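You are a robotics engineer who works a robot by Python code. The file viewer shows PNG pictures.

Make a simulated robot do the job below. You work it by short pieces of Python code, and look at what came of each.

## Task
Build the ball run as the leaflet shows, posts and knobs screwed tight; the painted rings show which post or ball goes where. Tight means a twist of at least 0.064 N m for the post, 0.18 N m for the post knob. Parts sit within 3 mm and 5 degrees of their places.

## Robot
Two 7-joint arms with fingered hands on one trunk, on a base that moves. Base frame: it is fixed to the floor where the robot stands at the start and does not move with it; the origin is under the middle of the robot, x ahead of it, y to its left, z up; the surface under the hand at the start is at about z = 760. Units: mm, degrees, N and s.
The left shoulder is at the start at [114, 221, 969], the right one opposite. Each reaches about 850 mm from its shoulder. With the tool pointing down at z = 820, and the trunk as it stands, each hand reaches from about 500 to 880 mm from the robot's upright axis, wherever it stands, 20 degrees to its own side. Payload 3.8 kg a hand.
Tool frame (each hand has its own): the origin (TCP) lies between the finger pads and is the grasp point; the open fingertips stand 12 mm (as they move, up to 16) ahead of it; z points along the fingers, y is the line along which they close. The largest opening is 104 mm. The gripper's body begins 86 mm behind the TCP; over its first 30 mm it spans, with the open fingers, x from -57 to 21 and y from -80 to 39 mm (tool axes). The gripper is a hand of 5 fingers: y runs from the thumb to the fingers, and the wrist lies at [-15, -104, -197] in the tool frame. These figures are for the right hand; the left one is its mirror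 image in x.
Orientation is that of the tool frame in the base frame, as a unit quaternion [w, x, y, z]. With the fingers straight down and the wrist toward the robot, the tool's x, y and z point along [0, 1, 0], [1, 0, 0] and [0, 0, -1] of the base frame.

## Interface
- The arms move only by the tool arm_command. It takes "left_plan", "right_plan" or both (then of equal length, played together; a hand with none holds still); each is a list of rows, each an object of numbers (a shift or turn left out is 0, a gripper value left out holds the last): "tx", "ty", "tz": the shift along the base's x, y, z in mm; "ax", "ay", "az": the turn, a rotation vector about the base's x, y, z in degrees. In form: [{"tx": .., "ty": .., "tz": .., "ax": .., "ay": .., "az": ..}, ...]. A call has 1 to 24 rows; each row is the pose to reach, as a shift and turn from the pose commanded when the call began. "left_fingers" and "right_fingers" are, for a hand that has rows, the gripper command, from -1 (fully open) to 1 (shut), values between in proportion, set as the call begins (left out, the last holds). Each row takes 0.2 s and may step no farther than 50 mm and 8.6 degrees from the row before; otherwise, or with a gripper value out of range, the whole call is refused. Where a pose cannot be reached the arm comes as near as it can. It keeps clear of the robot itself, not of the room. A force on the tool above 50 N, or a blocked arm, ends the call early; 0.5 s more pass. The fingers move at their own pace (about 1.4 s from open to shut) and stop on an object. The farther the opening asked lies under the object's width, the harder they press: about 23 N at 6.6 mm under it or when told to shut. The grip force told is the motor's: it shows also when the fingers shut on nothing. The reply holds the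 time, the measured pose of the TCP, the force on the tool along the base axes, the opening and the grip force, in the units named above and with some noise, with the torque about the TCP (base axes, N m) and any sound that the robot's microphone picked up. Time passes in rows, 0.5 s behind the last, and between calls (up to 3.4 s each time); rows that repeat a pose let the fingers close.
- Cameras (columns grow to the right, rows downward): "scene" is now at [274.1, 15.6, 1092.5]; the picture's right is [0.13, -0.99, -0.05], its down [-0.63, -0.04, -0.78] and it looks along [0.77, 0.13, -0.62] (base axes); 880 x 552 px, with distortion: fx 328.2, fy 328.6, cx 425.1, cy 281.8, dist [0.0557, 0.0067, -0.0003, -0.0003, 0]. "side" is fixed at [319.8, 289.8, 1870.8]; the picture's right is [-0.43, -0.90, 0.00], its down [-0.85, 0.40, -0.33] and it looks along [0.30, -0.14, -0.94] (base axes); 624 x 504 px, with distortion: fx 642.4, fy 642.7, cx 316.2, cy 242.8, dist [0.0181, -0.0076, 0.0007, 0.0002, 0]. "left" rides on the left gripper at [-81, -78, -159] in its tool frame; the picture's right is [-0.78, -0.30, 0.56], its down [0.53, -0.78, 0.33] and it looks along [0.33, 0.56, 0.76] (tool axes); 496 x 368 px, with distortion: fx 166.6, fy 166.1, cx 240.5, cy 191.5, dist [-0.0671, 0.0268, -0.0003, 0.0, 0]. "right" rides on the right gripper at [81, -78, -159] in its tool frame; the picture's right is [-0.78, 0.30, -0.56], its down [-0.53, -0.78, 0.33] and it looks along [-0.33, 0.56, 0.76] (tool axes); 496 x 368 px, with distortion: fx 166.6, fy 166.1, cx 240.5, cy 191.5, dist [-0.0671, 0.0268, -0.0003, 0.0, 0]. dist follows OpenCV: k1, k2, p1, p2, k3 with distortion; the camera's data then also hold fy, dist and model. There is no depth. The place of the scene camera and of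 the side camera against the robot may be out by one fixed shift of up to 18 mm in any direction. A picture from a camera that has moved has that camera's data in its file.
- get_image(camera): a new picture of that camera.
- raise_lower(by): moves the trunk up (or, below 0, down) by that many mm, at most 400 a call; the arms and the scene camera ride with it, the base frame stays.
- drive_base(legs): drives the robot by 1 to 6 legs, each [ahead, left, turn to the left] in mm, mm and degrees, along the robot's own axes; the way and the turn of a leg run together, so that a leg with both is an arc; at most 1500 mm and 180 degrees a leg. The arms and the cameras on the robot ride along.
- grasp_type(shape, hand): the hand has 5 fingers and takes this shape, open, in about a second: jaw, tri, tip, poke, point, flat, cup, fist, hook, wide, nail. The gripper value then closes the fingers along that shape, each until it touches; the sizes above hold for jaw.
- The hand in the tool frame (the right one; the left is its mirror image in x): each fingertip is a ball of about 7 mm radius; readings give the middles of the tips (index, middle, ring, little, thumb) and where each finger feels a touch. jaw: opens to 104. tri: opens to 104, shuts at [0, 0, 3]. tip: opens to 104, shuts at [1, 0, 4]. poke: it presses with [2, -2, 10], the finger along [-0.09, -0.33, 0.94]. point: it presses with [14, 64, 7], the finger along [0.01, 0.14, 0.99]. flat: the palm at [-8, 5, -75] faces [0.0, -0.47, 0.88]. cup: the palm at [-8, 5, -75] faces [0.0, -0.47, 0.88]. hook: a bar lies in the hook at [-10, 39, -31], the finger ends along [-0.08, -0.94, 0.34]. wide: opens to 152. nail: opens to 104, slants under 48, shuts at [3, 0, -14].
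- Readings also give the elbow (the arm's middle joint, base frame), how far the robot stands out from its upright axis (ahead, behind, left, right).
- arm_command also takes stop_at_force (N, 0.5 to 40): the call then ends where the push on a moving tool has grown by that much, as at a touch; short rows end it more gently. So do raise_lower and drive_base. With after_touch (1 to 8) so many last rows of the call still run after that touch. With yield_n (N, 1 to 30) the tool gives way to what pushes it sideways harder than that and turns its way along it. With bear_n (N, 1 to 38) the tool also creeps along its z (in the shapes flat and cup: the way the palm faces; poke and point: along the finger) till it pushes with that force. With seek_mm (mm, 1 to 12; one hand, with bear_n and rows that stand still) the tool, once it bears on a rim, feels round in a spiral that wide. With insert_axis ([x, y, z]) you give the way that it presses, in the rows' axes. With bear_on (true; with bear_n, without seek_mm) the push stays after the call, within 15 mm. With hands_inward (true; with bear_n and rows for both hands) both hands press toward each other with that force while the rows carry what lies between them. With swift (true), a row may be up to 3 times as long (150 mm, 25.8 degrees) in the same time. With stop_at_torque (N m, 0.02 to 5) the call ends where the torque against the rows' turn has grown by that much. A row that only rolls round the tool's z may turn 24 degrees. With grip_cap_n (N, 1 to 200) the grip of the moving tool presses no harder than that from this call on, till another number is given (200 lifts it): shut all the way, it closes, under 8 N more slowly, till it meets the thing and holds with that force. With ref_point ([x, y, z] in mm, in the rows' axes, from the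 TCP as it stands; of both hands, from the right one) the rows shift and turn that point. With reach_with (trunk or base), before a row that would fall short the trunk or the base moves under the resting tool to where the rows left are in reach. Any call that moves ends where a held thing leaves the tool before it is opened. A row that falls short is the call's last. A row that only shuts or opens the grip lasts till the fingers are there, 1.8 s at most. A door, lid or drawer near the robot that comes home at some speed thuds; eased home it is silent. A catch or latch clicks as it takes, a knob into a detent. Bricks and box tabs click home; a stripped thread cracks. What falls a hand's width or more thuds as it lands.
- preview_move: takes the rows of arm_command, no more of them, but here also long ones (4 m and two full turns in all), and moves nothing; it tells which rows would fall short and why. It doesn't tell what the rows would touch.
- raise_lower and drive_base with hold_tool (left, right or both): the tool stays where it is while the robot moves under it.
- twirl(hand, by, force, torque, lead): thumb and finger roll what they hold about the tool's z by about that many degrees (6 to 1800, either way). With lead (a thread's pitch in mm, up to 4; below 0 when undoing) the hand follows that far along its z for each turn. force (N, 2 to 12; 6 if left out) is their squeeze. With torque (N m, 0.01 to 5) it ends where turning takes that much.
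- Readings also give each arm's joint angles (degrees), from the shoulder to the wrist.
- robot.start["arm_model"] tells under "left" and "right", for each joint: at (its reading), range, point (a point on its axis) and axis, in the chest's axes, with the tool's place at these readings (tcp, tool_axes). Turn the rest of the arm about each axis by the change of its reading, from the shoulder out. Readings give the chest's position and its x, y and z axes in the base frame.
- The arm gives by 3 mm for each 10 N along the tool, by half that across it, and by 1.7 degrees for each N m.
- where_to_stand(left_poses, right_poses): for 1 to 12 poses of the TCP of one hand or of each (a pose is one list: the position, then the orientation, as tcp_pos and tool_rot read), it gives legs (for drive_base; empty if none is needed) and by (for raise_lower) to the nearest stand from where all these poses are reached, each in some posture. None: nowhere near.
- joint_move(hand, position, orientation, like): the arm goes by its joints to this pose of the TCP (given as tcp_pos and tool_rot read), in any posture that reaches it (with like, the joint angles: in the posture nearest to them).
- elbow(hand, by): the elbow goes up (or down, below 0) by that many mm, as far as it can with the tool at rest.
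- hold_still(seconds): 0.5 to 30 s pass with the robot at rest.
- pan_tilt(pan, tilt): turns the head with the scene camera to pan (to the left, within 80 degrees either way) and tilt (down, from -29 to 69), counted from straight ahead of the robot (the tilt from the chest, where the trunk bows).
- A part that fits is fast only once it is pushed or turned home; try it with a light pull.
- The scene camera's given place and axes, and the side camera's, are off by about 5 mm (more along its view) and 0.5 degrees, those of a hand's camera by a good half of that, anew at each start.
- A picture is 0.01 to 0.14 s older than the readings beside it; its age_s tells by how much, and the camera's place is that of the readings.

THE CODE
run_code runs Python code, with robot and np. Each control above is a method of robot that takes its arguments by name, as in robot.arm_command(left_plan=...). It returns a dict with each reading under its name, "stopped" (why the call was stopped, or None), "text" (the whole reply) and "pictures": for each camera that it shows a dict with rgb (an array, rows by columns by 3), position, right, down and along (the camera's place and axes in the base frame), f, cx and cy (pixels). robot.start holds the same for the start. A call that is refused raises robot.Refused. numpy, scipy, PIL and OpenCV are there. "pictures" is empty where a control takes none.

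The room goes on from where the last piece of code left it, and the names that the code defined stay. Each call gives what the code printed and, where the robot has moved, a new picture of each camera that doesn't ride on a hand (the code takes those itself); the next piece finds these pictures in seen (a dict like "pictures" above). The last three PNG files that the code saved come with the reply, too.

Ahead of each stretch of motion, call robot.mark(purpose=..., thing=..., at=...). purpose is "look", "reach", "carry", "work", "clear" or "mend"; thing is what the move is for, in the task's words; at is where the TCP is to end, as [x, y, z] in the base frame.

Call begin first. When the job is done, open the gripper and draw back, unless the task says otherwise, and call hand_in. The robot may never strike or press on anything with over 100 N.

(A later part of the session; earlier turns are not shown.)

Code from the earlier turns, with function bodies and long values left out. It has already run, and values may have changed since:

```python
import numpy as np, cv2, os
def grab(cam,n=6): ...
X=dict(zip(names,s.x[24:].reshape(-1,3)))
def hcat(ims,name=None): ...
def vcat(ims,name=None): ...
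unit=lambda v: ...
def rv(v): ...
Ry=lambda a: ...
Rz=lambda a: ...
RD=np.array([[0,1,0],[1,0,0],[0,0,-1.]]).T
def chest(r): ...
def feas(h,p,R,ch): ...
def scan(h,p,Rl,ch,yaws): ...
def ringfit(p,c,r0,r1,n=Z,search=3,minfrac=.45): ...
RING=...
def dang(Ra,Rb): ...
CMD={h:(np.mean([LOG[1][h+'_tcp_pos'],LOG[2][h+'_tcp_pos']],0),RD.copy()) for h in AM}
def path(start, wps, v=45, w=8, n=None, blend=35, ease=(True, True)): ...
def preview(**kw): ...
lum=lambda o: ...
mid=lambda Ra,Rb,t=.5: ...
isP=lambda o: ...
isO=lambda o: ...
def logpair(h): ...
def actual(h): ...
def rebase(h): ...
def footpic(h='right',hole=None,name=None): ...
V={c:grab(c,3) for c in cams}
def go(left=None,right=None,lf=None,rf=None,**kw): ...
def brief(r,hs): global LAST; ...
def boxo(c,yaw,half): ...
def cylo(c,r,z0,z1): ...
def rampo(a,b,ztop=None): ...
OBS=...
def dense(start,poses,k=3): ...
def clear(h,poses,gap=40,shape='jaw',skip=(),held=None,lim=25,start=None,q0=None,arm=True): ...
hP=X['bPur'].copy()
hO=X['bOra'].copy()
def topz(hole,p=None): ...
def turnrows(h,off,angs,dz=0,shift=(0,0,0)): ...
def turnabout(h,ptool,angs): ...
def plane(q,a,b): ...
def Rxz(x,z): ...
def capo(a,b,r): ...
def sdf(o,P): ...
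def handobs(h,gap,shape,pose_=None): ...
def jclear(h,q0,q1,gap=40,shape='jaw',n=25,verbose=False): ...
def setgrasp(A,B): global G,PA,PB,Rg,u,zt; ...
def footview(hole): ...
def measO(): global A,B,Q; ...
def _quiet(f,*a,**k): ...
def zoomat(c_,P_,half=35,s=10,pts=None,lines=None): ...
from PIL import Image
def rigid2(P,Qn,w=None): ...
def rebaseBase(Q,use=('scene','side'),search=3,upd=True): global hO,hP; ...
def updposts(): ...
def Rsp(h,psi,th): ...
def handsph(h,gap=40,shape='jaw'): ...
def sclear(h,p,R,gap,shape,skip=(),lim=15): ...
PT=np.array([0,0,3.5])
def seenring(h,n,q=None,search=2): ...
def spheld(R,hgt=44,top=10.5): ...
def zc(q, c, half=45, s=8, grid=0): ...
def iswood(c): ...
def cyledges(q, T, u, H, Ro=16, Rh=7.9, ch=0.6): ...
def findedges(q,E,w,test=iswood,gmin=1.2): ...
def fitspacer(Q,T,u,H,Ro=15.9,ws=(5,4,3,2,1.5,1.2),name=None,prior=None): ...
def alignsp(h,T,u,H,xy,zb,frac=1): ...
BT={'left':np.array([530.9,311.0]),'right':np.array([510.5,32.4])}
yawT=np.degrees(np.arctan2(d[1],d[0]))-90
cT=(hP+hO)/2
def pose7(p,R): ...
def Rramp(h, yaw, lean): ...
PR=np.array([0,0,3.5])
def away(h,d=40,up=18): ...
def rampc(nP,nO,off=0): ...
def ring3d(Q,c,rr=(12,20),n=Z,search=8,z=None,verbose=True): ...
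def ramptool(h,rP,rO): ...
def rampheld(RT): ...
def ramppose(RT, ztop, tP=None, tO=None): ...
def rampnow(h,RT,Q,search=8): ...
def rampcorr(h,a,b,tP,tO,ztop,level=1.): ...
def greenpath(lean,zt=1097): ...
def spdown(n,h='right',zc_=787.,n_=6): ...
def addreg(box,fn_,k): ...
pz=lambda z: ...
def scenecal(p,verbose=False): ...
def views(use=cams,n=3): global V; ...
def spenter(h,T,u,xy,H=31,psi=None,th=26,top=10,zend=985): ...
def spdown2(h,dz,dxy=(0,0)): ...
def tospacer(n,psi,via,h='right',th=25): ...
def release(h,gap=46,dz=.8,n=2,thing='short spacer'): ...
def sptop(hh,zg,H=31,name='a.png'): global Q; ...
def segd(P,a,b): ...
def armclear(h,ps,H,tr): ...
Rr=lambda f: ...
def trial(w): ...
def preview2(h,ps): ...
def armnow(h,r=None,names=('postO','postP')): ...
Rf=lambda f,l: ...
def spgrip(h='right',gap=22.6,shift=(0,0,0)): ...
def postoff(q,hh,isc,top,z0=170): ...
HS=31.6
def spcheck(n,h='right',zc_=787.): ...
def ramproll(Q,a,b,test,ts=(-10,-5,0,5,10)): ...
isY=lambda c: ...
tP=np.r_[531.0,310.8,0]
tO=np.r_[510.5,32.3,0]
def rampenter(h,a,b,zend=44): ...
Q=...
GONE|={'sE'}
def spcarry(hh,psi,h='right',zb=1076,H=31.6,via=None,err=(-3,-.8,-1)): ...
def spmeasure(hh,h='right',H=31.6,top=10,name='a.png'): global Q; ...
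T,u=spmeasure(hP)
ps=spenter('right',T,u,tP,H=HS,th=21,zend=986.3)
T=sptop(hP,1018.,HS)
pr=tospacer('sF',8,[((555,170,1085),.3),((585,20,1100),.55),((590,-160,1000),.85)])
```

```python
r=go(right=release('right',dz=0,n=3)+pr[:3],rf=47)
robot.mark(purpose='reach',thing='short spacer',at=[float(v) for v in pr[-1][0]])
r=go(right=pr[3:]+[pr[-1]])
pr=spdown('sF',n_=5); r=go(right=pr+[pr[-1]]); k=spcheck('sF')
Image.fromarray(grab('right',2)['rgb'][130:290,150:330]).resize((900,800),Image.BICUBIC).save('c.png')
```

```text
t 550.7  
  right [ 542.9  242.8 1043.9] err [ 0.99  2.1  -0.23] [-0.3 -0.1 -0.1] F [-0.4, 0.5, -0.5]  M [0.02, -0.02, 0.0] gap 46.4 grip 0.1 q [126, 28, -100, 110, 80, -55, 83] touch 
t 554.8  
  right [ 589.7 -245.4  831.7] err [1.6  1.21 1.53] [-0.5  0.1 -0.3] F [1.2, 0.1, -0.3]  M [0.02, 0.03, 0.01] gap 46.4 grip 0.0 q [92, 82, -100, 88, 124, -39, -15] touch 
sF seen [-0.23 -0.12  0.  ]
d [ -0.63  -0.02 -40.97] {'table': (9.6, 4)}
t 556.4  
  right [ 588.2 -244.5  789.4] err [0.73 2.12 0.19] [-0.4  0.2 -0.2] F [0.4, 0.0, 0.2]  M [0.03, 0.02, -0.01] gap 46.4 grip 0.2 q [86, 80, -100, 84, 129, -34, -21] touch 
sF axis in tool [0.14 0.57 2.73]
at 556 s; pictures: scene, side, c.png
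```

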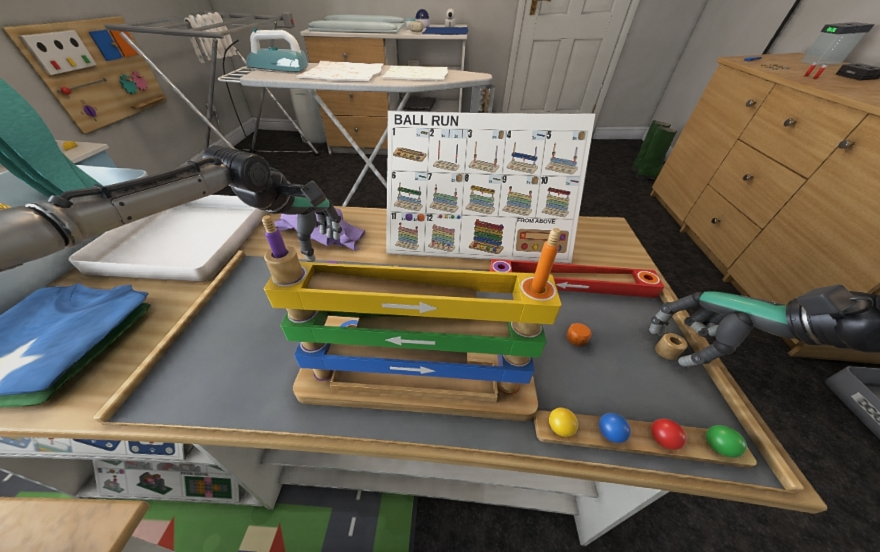

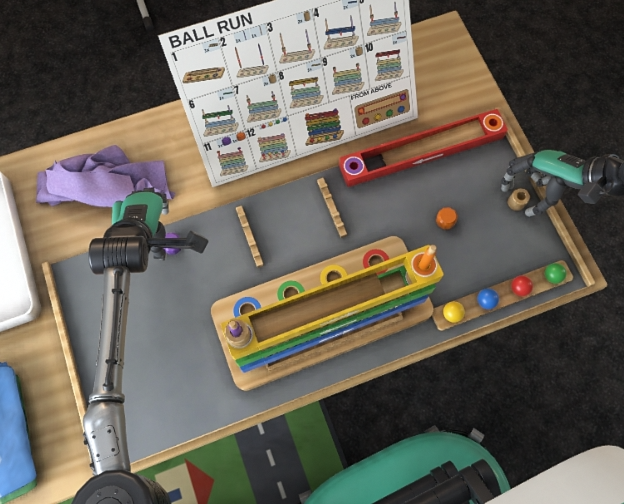

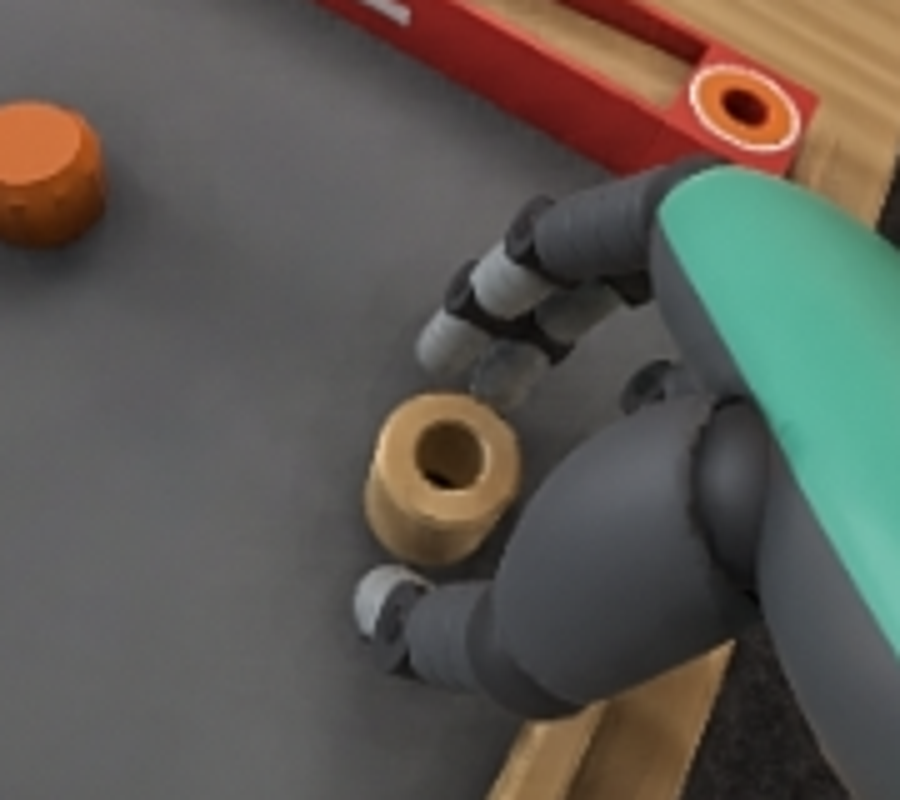

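```python
OBS.pop('sF'); GONE|={'sF'}
ok=spgrip(shift=(.2,.5,0))
pr=spcarry(hO,10,err=(0,1,-.5))
if ok:
    robot.mark(purpose='carry',thing='short spacer to the orange post',at=[float(v) for v in pr[-1][0]])
    r=go(right=pr+[pr[-1]]); T,u=spmeasure(hO); scenecal(V['scene'],True)
```

```text
t 558.1  
  right [ 588.4 -244.4  789.5] err [0.46 1.97 0.21] [-0.4  0.1 -0.1] F [0.0, 0.1, -0.6] [0.17, 0.06, 0.12] M [-0.01, 0.02, 0.04] gap 27.1 grip 12.8 q [86, 80, -100, 84, 129, -34, -21] touch [[7.9, 14.0, 2.9], [-5.6, 16.1, 4.4], None, None, [1.5, -14.0, 3.2]]
clear right {'table': (-1.7, 0, 33), 'postO': (9.0, 13, 33), 'rail': (31.4, 0, 33)} nS 34 ('ikerr 0.0', [114, 68, -76, 124, 94, -70, 58])
PREVIEW ['every row is in reach']
14
t 562.0  
  right [ 511.1   31.5 1100.7] err [ 0.15  1.07 -0.62] [-0.4  0.1 -0. ] F [0.4, 0.8, 0.0]  M [0.04, 0.01, 0.02] gap 25.4 grip 9.7 q [118, 68, -81, 124, 95, -69, 59] touch [[7.9, 15.3, 3.2], [-4.6, 14.8, 5.5], None, None, [0.8, -13.3, 2.3]]
  n {'scene': (52, 0.19), 'side': (40, 0.14), 'right': (21, 0.28)} dr [-0.03  0.42] top [ 512.27   34.76 1109.69] lean [ 1.5 -4.5]
  n {'scene': (55, 0.12), 'side': (35, 0.19)} dr [-0.16  0.52] top [ 512.11   35.15 1109.86] lean [ 1.4 -4.5]
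post (0.2, array([0.42, 0.91, 0.  ]), 8) in tool [ 7.   2.  -7.1] [ 0.31  0.01 -0.95]
bottom [ 511.39   37.43 1078.28]
 scenecal 62 [ 0.27  0.3   0.02 -0.03  0.03  0.  ] 0.97
at 562 s; pictures: scene, side, a.png
```

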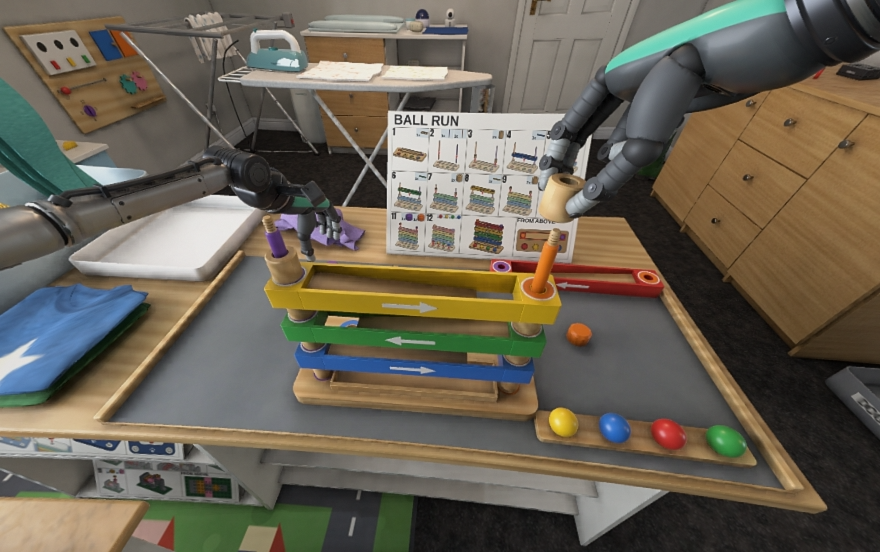

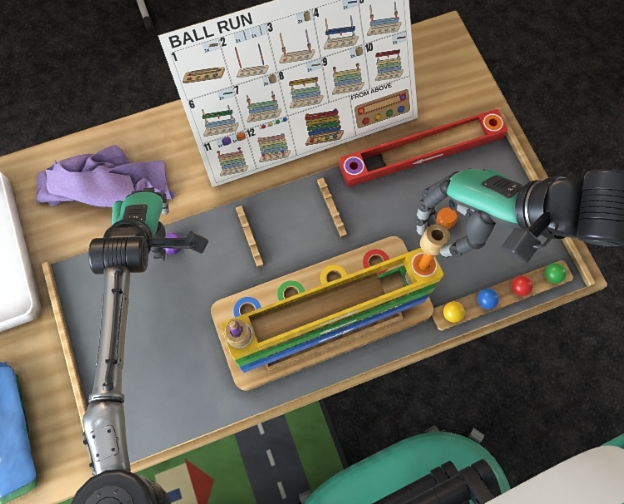

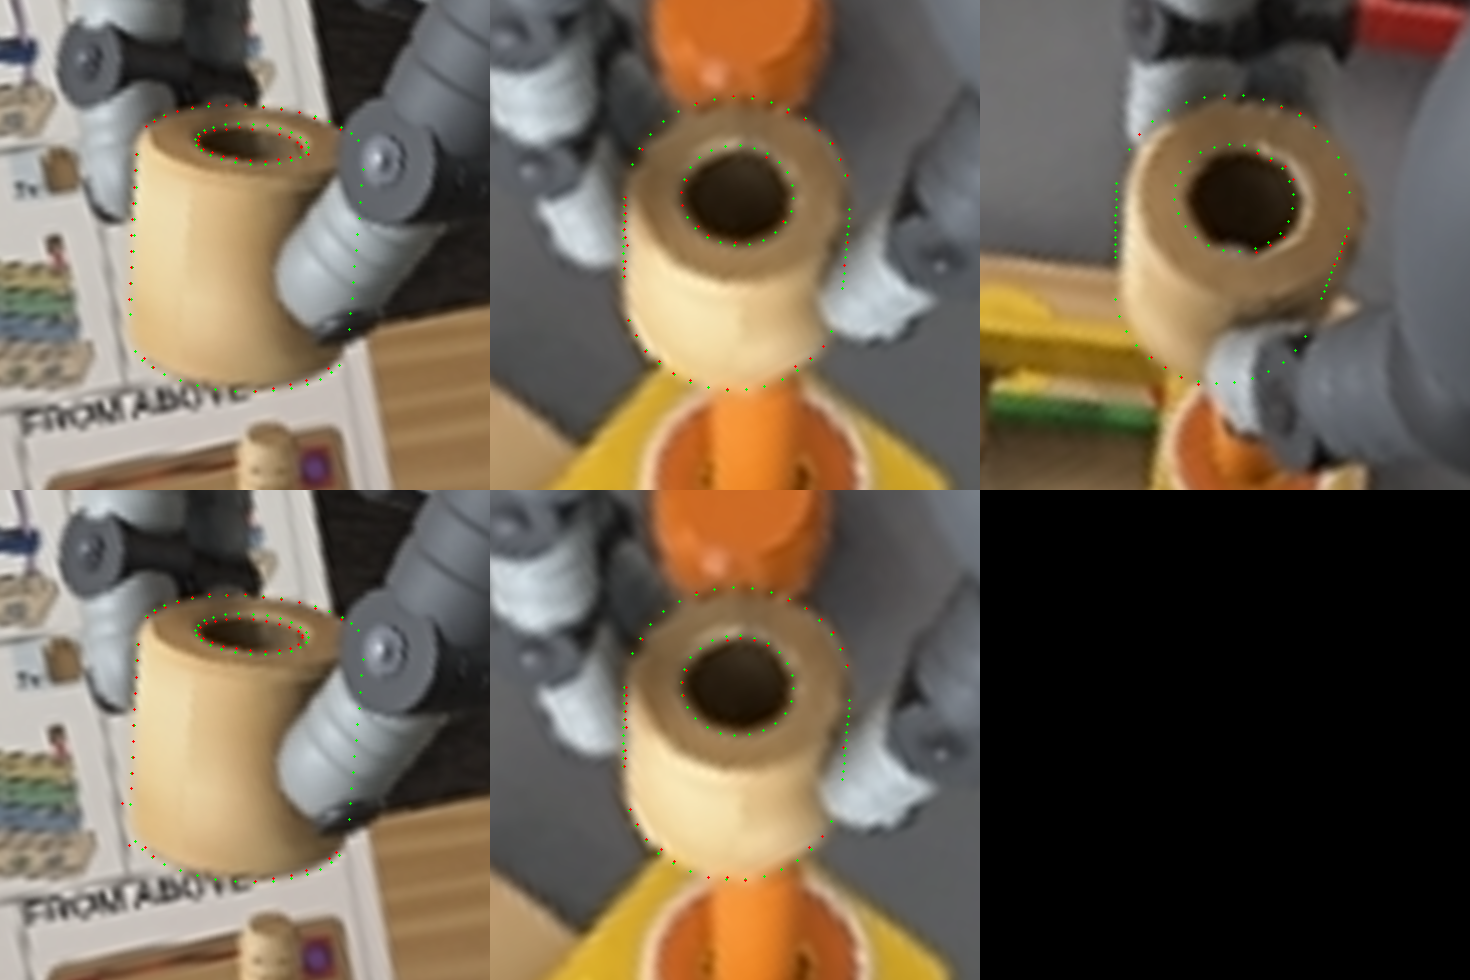

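```python
ps=spenter('right',T,u,(510.5,32.5),H=HS,th=19,zend=986.5)
r=go(right=ps+[ps[-1]]*2,stop_at_force=2.5); T=sptop(hO,1018.,HS)
OBS['s4O']=cylo(hO,16,986.5,1018.1)
CH=chest(LAST); print(LAST['chest position'])
cR=rampc('redP','redO',11); d=X['redP']-X['redO']; yawR=np.degrees(np.arctan2(d[1],d[0]))-90; print(cR,yawR)
cR=rampc('redO','redP',9); print(cR)
for lean in (0,8):
    RR=Rramp('right',yawR,lean); pR=np.r_[cR[:2],781.]-RR@PR
    print(lean,(lambda b:b and (int(b[0]),b[1].round().astype(int).tolist()))(feas('right',pR,RR,CH)),sclear('right',pR,RR,64,'jaw',lim=40),sclear('right',pR+[0,0,58],RR,104,'jaw',lim=60),[(lambda b:b and (int(b[0]),b[1].round().astype(int).tolist()))(feas('right',np.r_[cT[:2],z_],Rramp('right',yawT,lean),CH)) for z_ in (1120,1035)])
```

```text
[-1.46 -3.18 -8.84] [-4.49 -1.45 -0.  ]
tilt 18.3 -> [ 0.33  0.01 -0.94] pinch [4.2 1.9 2.4]
t 566.8  
  right [ 509.2   27.5 1010. ] err [-0.3   0.26  0.08] [-0.3  0.3 -0.1] F [-0.6, 0.1, -0.1] [-0.5, 0.47, 0.42] M [0.02, 0.01, -0.02] gap 25.3 grip 9.4 q [109, 71, -86, 132, 80, -62, 62] touch [[8.6, 14.9, 3.3], [-6.3, 14.5, 6.0], None, None, [1.6, -14.3, 2.7]]
  n {'scene': (42, 0.12), 'side': (33, 0.23), 'right': (41, 0.19)} dr [-0.01 -0.01] top [ 509.78   32.11 1019.79] lean [-1.9 -0.2]
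[77.8, 150.5, 1128.9]
[ 757.71 -127.33  795.77] -6.578086178393946
[ 755.42 -147.19  795.77]
0 (62, [79, 42, -79, 64, 55, -50, 38]) {'table': (7.2, 0), 'red': (7.5, 8), 'leaflet': (29.4, 0)} {'leaflet': (40.7, 0), 'red': (47.7, 4)} [(16, [125, 22, -82, 104, 80, -99, 84]), (19, [116, 24, -86, 112, 71, -96, 90])]
8 (61, [77, 44, -77, 63, 64, -45, 34]) {'table': (5.7, 4), 'red': (7.5, 0), 'leaflet': (29.2, 4)} {'leaflet': (40.5, 4), 'red': (46.6, 4)} [(19, [121, 27, -78, 109, 78, -95, 88]), (23, [111, 29, -82, 117, 68, -92, 93])]
at 567 s; pictures: scene, side, a.png
```

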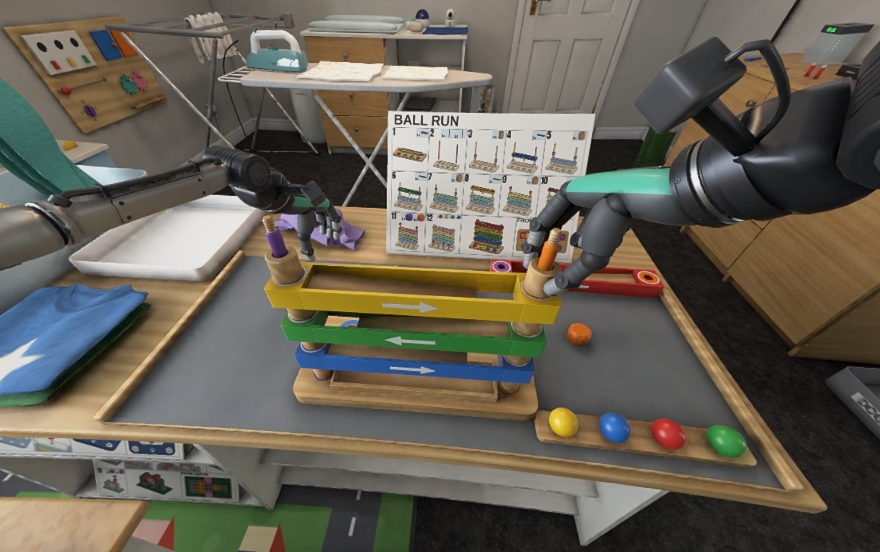

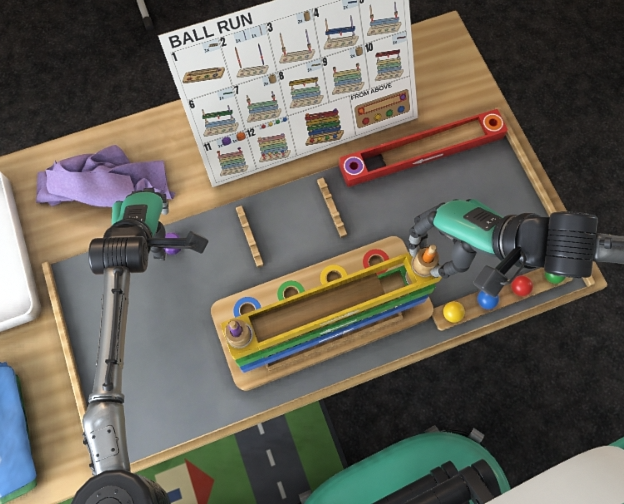

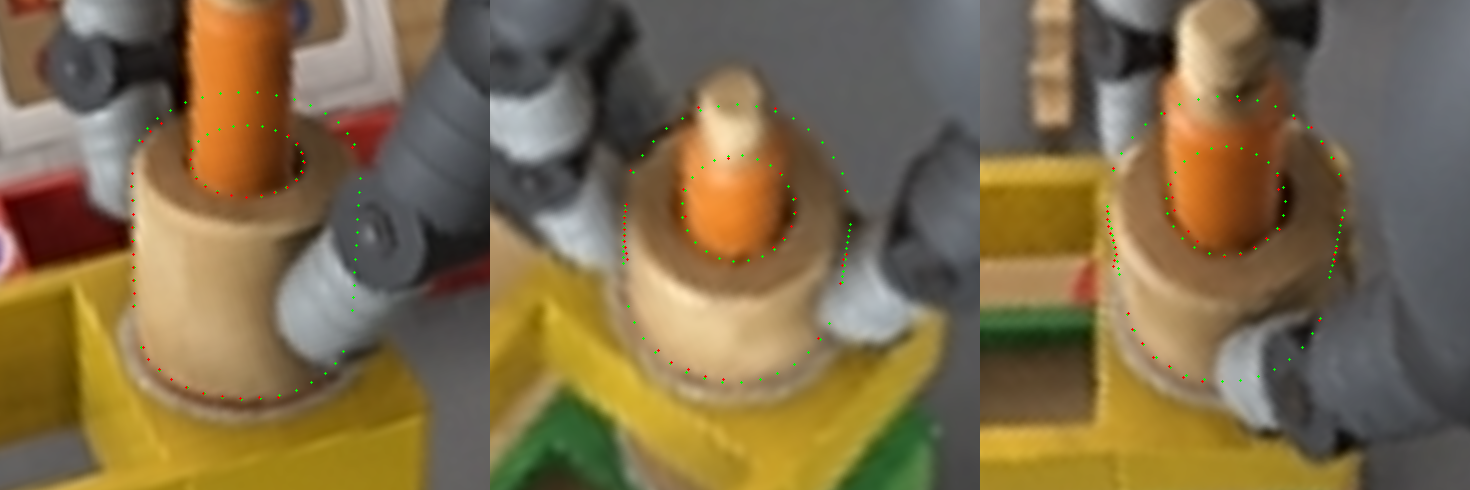

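```python
cR=rampc('redO','redP',10); RR=Rramp('right',yawR,0); pR=np.r_[cR[:2],781.]-RR@PR; hovR=pR+[0,0,58]
a=away('right',42,16)
pr=path(CMD['right'],[(a[0],a[1],1.8),(np.array([620,-95,975.]),mid(a[1],RR,.45)),(hovR+[-14,2,30],RR),(hovR-[.5,1,0],RR,1.5)],v=45,w=7.5,blend=30); print(len(pr))
clear('right',pr,gap=46,shape='tri',lim=45); preview(right=pr)
rel=release('right',dz=1.5,n=3)
robot.mark(purpose='reach',thing='red ramp',at=[float(v) for v in hovR])
r=go(right=rel+pr+[pr[-1]],rf=48)
r=robot.grasp_type(shape='jaw',hand='right'); brief(r,['right'])
Q=views(); print('act-cmd',(actual('right')[0]-CMD['right'][0]).round(2),dang(actual('right')[1],CMD['right'][1]).round(2))
for n in ('redP','redO'):
    for c_ in ('scene','side','right'):
        f=ringfit(Q[c_],X[n],*RING[n],search=2); print(n,c_,None if f is None else ((f[0]-X[n]).round(2),round(f[1],2)))
        if c_=='right' and n=='redP': dl=f[0]-X[n]
Image.fromarray(V['right']['rgb']).resize((992,736)).save('c.png')
```

```text
12
clear right {'s4O': (4.2, 0, 0), 'yellow': (12.4, 0, 4), 'postO': (13.3, 0, 0), 'red': (35.6, 11, 0), 's3O': (44.1, 0, 4)} nS 32 ('ikerr 0.0', [93, 45, -93, 69, 64, -51, 41])
PREVIEW ['every row is in reach']
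t 570.2  
  right [ 755.3 -146.4  843.6] err [0.5  2.79 1.1 ] [-0.3  0.2 -0.4] F [-1.2, 0.0, -1.2]  M [0.03, -0.01, -0.01] gap 48.3 grip 0.0 q [97, 45, -99, 70, 66, -50, 43] touch 
t 571.1  
  right [ 755.2 -146.2  843.8] err [0.4  2.99 1.3 ] [-0.3  0.  -0.4] F [0.3, 0.1, 0.1]  M [0.01, 0.01, 0.02] gap 96.7 grip 0.1 q [97, 45, -99, 70, 66, -49, 43] touch 
act-cmd [-0.41  2.26  0.94] [-0.38 -0.02 -0.38]
redP scene (array([-0.6 ,  0.52,  0.  ]), np.float64(1.0))
redP side (array([0.02, 0.06, 0.  ]), np.float64(1.0))
redP right (array([-0.27,  0.56,  0.  ]), np.float64(1.0))
redO scene (array([-0.18,  0.23,  0.  ]), np.float64(0.94))
redO side None
redO right (array([ 0.02, -1.92,  0.  ]), np.float64(0.58))
at 580 s; pictures: scene, side, c.png
```

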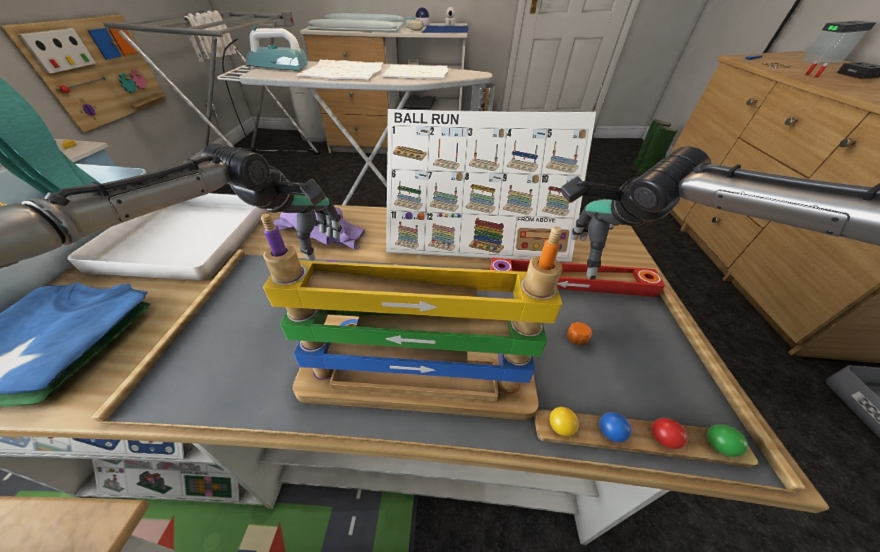

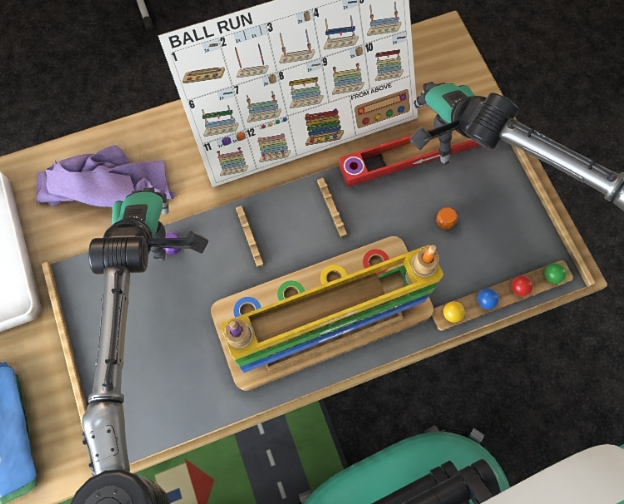

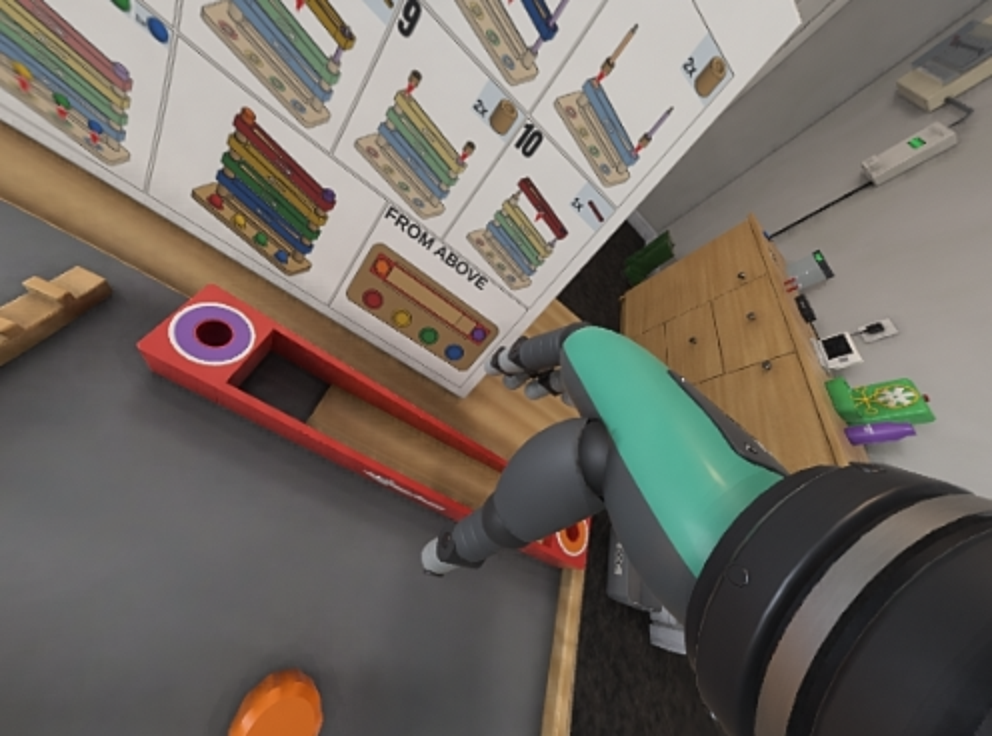

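```python
pa,Ra=actual('right'); p,R=CMD['right']; tgt=pR+dl*.5; d=tgt-pa; print(d); Rn=rv([.35,0,.35])@R
pr=path(CMD['right'],[(p+d*[1,1,.45],Rn),(p+d,Rn,1.6)],v=16,n=6,blend=10)
r=go(right=pr+[pr[-1]],rf=62)
Q=views(('right',)); pa,Ra=actual('right'); f=ringfit(Q['right'],X['redP'],*RING['redP'],search=3); k=Ra.T@(f[0]-pa); print(pa,'P in tool',k)
if abs(k[1])<3.5 and abs(k[2]+11.3)<3:
    r=go(right=[CMD['right']]*4,rf=35)
    Q=views(); GONE|={'redP','redO'}
    rP=ring3d(Q,X['redP'],z=795.8); rO=ring3d(Q,X['redO'],z=795.8); print(np.linalg.norm(rP-rO))
    RT=ramptool('right',rP,rO); print(RT); OBS.pop('red',None)
    e,Re=ramppose(RT,1109); p,R=CMD['right']; e=e-[-.5,1.5,0]; H=rampheld(RT)
    w=[(p+[-3,0,55],R,1.6),(np.array([690,-120,1000.]),mid(R,Re,.3)),(np.array([625,-50,1130.]),mid(R,Re,.6)),(e+[22,-55,32],mid(R,Re,.92)),(e+[0,-4,15],Re,1.3),(e,Re,2.5)]
    pr=path(CMD['right'],w,v=42,w=7,blend=45); print(len(pr),e)
    tr=clear('right',pr,gap=46,held=H,lim=70); print([t_[0].round().astype(int).tolist() for t_ in tr[::3]])
    print([round(float(min((sdf(OBS[k],H[:,:3]@R_.T+p_)-19).min() for k in ('postP','postO')))) for p_,R_ in pr]); print(armclear('right',pr,H,tr)); preview(right=pr)
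```

```text
[  0.75  -0.99 -58.95]
t 584.2  
  right [ 756.2 -149.1  781.8] err [ 0.64  1.08 -1.75] [-0.2 -0.2 -0.1] F [0.7, -0.9, 0.5]  M [-0.03, -0.05, -0.03] gap 62.1 grip 0.0 q [90, 43, -99, 65, 64, -43, 43] touch 
[ 756.36 -149.7   782.57] P in tool [150.02  -0.37 -12.94]
t 586.0  
  right [ 756.2 -149.3  781.6] err [ 0.64  0.88 -1.95] [-0.2 -0.2 -0.1] F [0.0, -0.5, -0.6] [0.46, -0.2, -0.03] M [-0.02, 0.03, 0.06] gap 41.1 grip 22.0 q [90, 43, -99, 65, 64, -43, 43] touch [[5.6, 25.3, 4.1], [-10.9, 25.5, 4.2], [-27.0, 23.9, 0.2], [-43.2, 23.8, -12.4], [0.7, -24.9, 2.8]]
   ring [777.56   0.   795.8 ] [('scene', np.float64(1.0), 0.46), ('side', np.float64(1.0), 0.34), ('right', np.float64(1.0), 0.63)]
   ring [ 737.73 -276.11  795.8 ] [('scene', np.float64(1.0), 0.0)]
278.9683664989081
(array([151.41,   4.39, -13.03]), array([-127.41,   -4.68,  -13.52]), array([ 0.,  0., -1.]))
19 [ 521.14  158.29 1095.7 ]
clear right {'table': (1.1, 0, 32), 'rail': (4.2, 0, 32), 'postP': (13.1, 18, 59), 'postO': (13.3, 18, 33), 'leaflet': (37.8, 0, 58), 's4O': (56.9, 18, 32), 's4P': (56.9, 18, 58)} nS 60 ('ikerr 0.0', [125, 26, -85, 110, 80, -95, 84])
[[91, 44, -98, 67, 65, -44, 42], [99, 51, -94, 79, 66, -56, 43], [108, 56, -89, 92, 70, -70, 44], [118, 53, -84, 98, 75, -85, 49], [122, 45, -82, 105, 79, -93, 62], [125, 32, -83, 108, 81, -96, 78], [125, 26, -85, 110, 80, -95, 84]]
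[231, 230, 223, 207, 192, 176, 160, 142, 123, 109, 102, 87, 70, 56, 47, 39, 30, 19, 13]
[159, 159, 159, 159, 159, 159, 159, 159, 159, 158, 156, 153, 150, 145, 141, 139, 140, 143, 144]
PREVIEW ['every row is in reach']
at 586 s; pictures: scene, side
```

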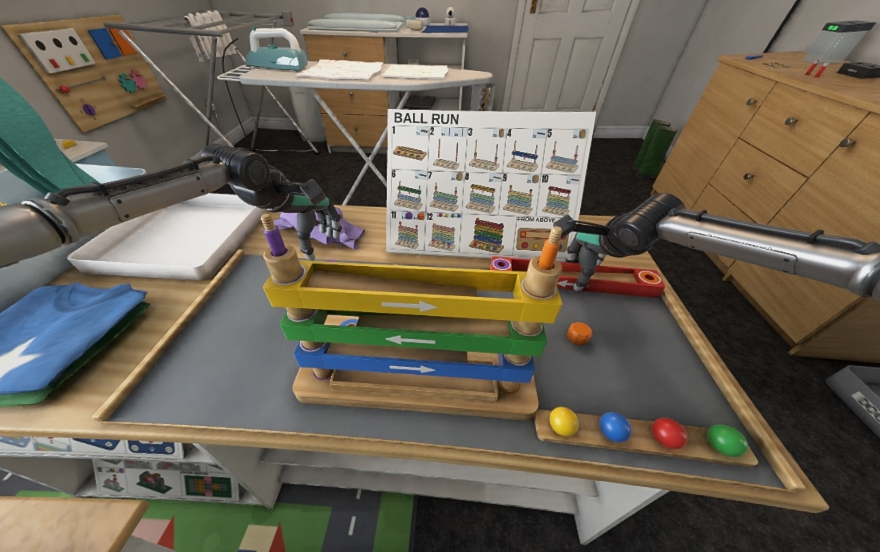

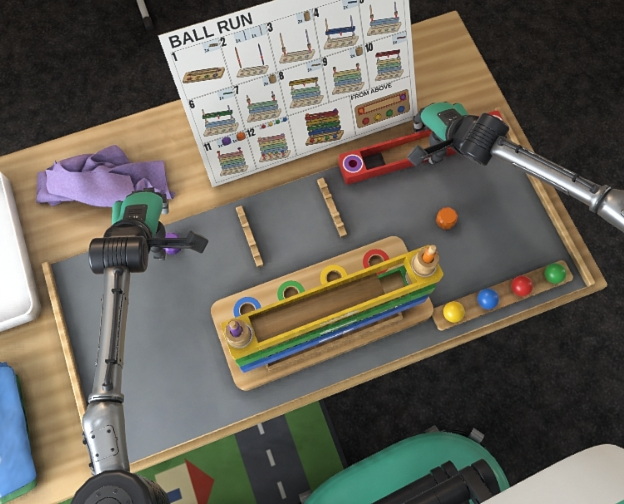

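```python
robot.mark(purpose='carry',thing='red ramp',at=[float(v) for v in e])
r=go(right=pr+[pr[-1]])
Q=views(n=3); Q2={k:Q[k] for k in ('scene','side')}; a,b=rampnow('right',RT,Q2,search=7)
vcat([hcat([zc(Q[k],np.r_[hh[:2],1085.],50,5) for k in ('scene','side','right')]) for hh in (hP,hO)],'a.png')
print('P',postoff(Q['scene'],hP,isP,tP[:2],235),'O',postoff(Q['scene'],hO,isO,tO[:2],235))
isR=lambda c:c[0]>60 and c[1]<.45*c[0]
if a is not None and b is not None: print(np.linalg.norm(a-b)); ramproll(Q2,a,b,isR,ts=(-14,-10,10,14,-25,25))
```

```text
t 590.4  
  right [ 521.3  159.9 1093.7] err [ 0.16  1.61 -2.  ] [-0.4  0.  -0.3] F [0.0, 0.7, -1.3]  M [0.01, -0.02, 0.01] gap 40.9 grip 19.3 q [127, 26, -87, 109, 81, -93, 85] touch [[5.4, 25.0, 4.2], [-10.2, 23.5, 3.6], [-28.9, 23.9, -0.1], [-42.3, 24.1, -11.8], [-0.9, -25.8, 2.7]]
   ring [ 532.35  308.74 1106.08] [('scene', np.float64(1.0), 0.32), ('side', np.float64(1.0), 0.32)]
   ring [ 512.01   30.57 1109.09] [('scene', np.float64(1.0), 0.04), ('side', np.float64(1.0), 0.04)]
P in tool [148.6   3.6 -11.8] was [151.4   4.4 -13. ]
O in tool [-130.2   -3.8  -14.1] was [-127.4   -4.7  -13.5]
P (-0.46, array([-0.5 ,  0.87, -0.  ]), 4) O (0.0, array([0.42, 0.91, 0.  ]), 4)
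278.9345607221477
roll about O->P axis {'sceneP': (0.42, -6.2, 4), 'sceneO': (0.51, -7.6, 5), 'sideP': (0.83, 2.0, 4), 'sideO': (0.75, 1.8, 3)}
at 590 s; pictures: scene, side, a.png
```

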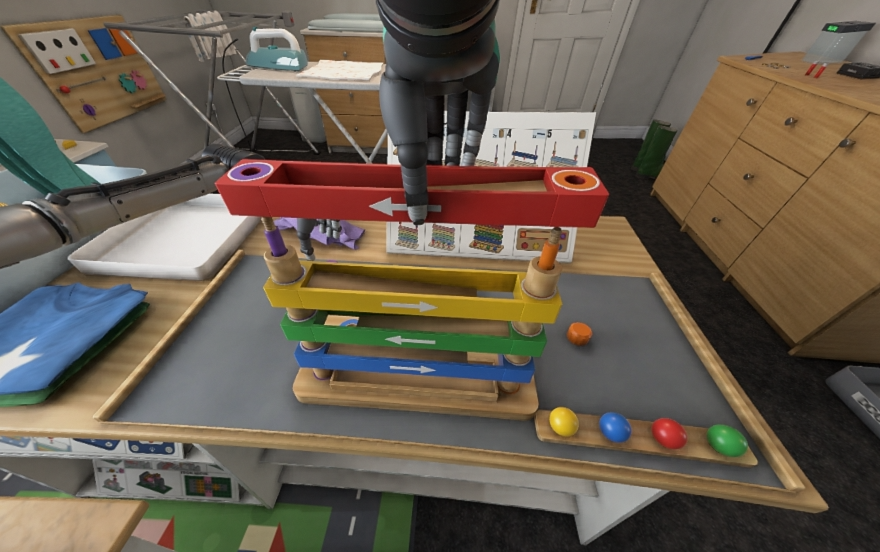

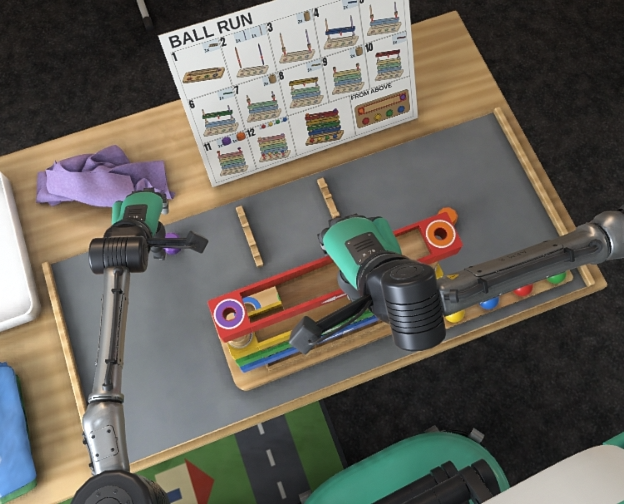

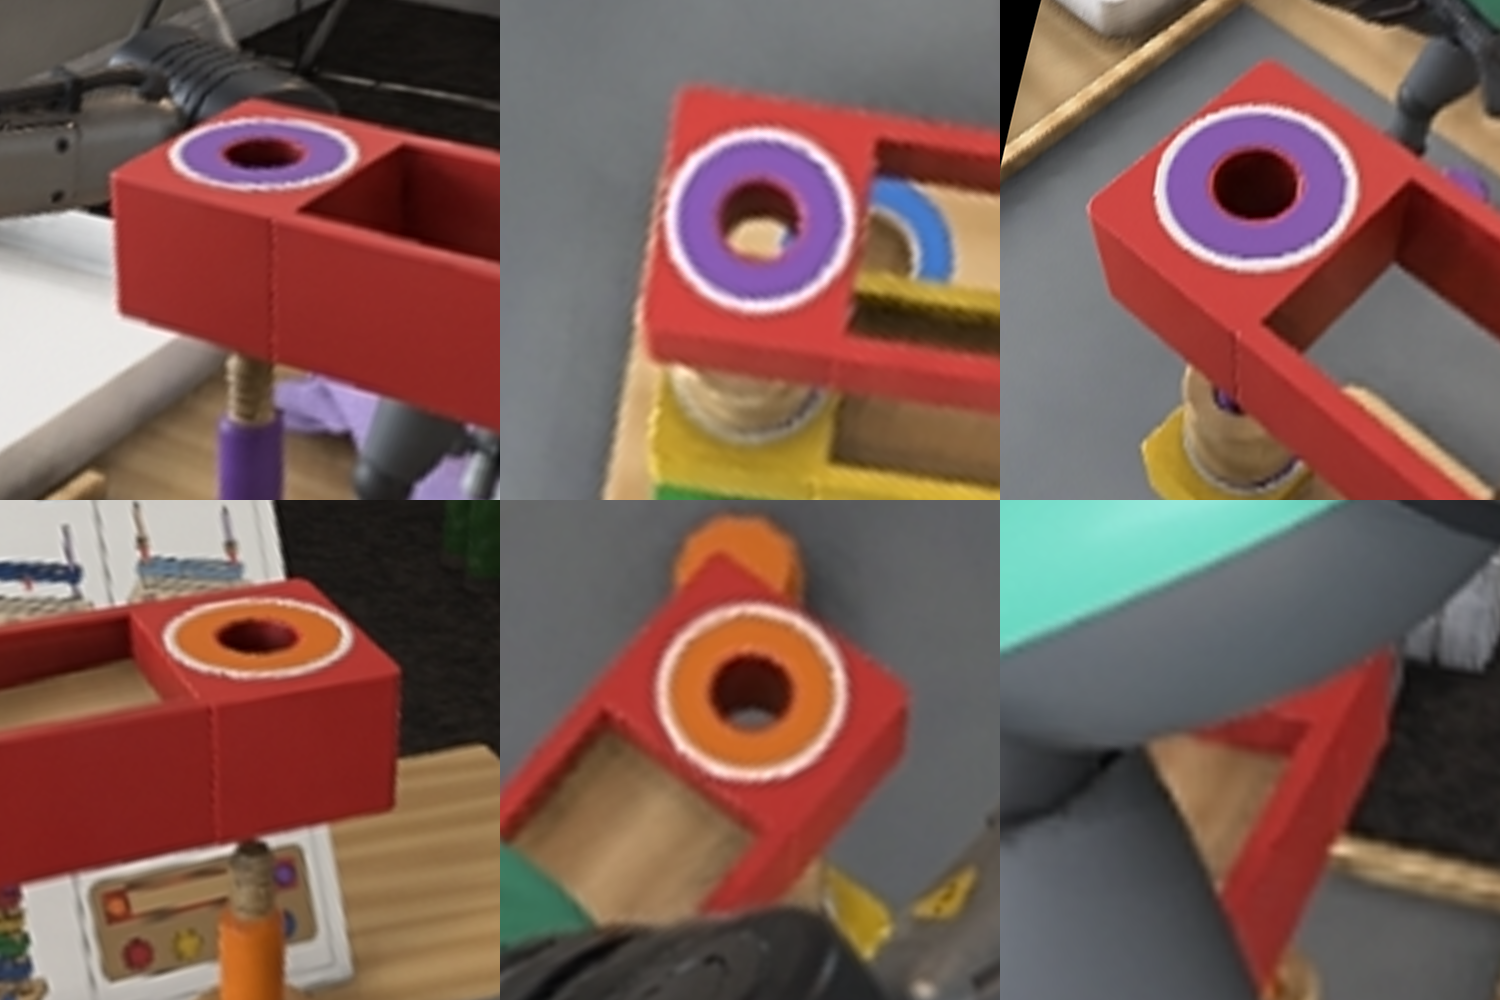

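```python
pr=rampenter('right',a,b,zend=54); pr.append((pr[-1][0]-[0,0,.8],pr[-1][1]))
r=go(right=pr+[pr[-1]]*2,stop_at_force=2.5)
Q=views(n=3); Q2={k:Q[k] for k in ('scene','side')}; a=ring3d(Q2,np.r_[hP[:2],1048],search=3); b=ring3d(Q2,np.r_[hO[:2],1048],search=3)
vcat([hcat([zc(Q[k],np.r_[hh[:2],1040.],45,5) for k in ('scene','side','right')]) for hh in (hP,hO)],'a.png')
```

```text
[-1.42  2.04 -5.68] [ 0.62 -0.05 -0.03]
t 594.6 STOP: stopped in row 18 (right hand): the force on the tool changed by as much as was asked; the commanded pose now lies on the row's line, as far along as the tool got 
  right [ 518.8  160.4 1035. ] err [-0.92  0.07 -0.22] [-0.3 -0.  -0.4] F [0.4, 0.2, 0.3] [-0.1, 0.6, 0.57] M [0.0, 0.01, 0.02] gap 41.1 grip 20.4 q [121, 27, -91, 115, 74, -90, 90] touch [[6.1, 25.3, 3.9], [-11.3, 25.0, 4.2], [-28.3, 24.4, 0.3], [-42.5, 24.0, -11.7], [-1.7, -24.8, 4.0]]
   ring [ 530.22  309.89 1048.4 ] [('scene', np.float64(0.92), 0.25), ('side', np.float64(1.0), 0.25)]
   ring [ 509.99   31.72 1048.63] [('scene', np.float64(0.9), 0.01), ('side', np.float64(1.0), 0.01)]
at 595 s; pictures: scene, side, a.png
```

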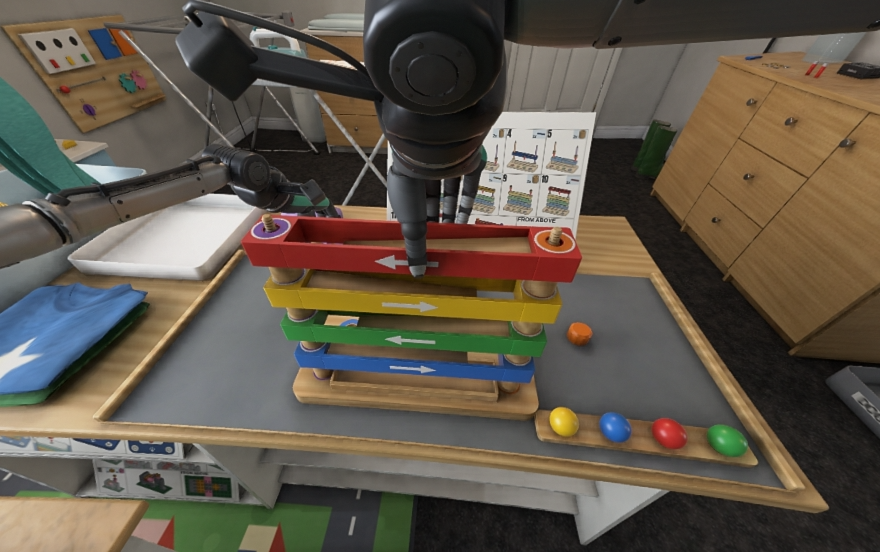

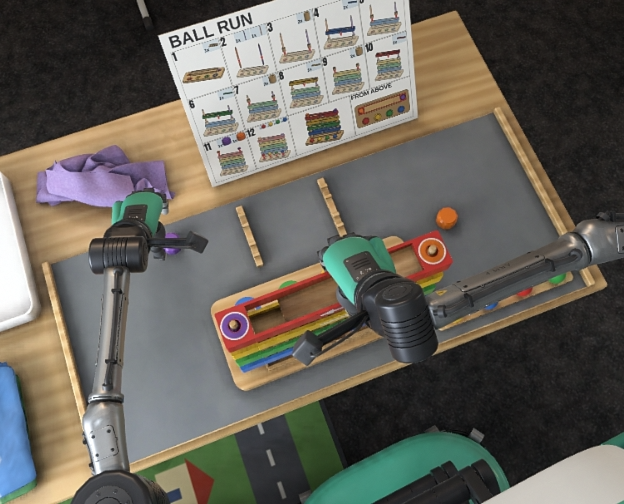

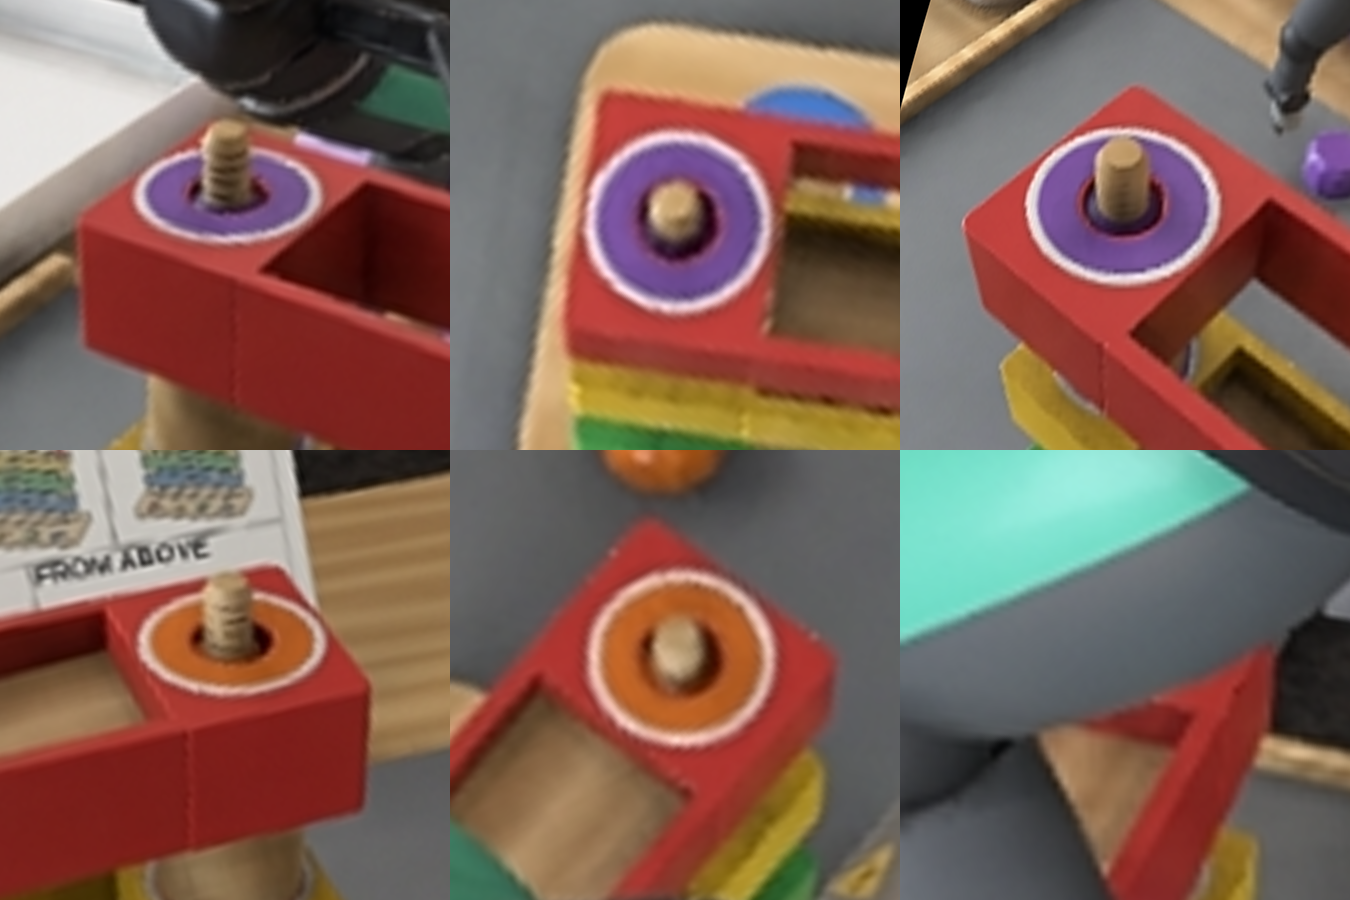

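```python
OBS['red']=rampo(np.r_[hP[:2],1048.5],np.r_[hO[:2],1048.5]); CH=chest(LAST)
RKo=Rz(30)@RD; hovO=np.r_[X['kO'][:2],838.]
p,R=CMD['right']
w=[(p+[0,0,40],R,1.6),(np.array([560,90,1105.]),mid(R,RKo,.25)),(np.array([605,-40,1085.]),mid(R,RKo,.6)),(hovO+[0,-4,90],RKo),(hovO-[0,1,0],RKo,1.3)]
pr=path(CMD['right'],w,v=45,blend=45); print(len(pr))
tr=clear('right',pr,gap=66,lim=70); print([t_[0].round().astype(int).tolist() for t_ in tr[::3]]); preview(right=pr)
print(scan('right',np.r_[hO[:2],1068],RD,CH,range(-40,121,20))); print(scan('left',np.r_[hP[:2],1068],RD,CH,range(-120,41,20)))
print(sclear('right',hovO,RKo,104,'tip',lim=60))
```

```text
15
clear right {'red': (7.6, 0, 0), 'postO': (31.6, 5, 22), 'kO': (42.9, 14, 0), 'yellow': (44.4, 0, 4), 'table': (60.7, 14, 0)} nS 32 ('ikerr 0.0', [91, 69, -93, 103, 80, -43, 6])
[[123, 27, -90, 114, 76, -91, 89], [124, 40, -86, 110, 81, -86, 66], [118, 57, -85, 107, 84, -77, 36], [106, 68, -88, 107, 85, -62, 16], [95, 71, -92, 104, 83, -48, 5]]
PREVIEW ['every row is in reach']
-40:7 -20:11 0:17 20:18 40:21 60:28 80:30 100:21 120:11
-120:11 -100:21 -80:31 -60:33 -40:25 -20:21 0:19 20:14 40:7
{'kO': (53.9, 0)}
at 595 s; pictures: scene, side
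```

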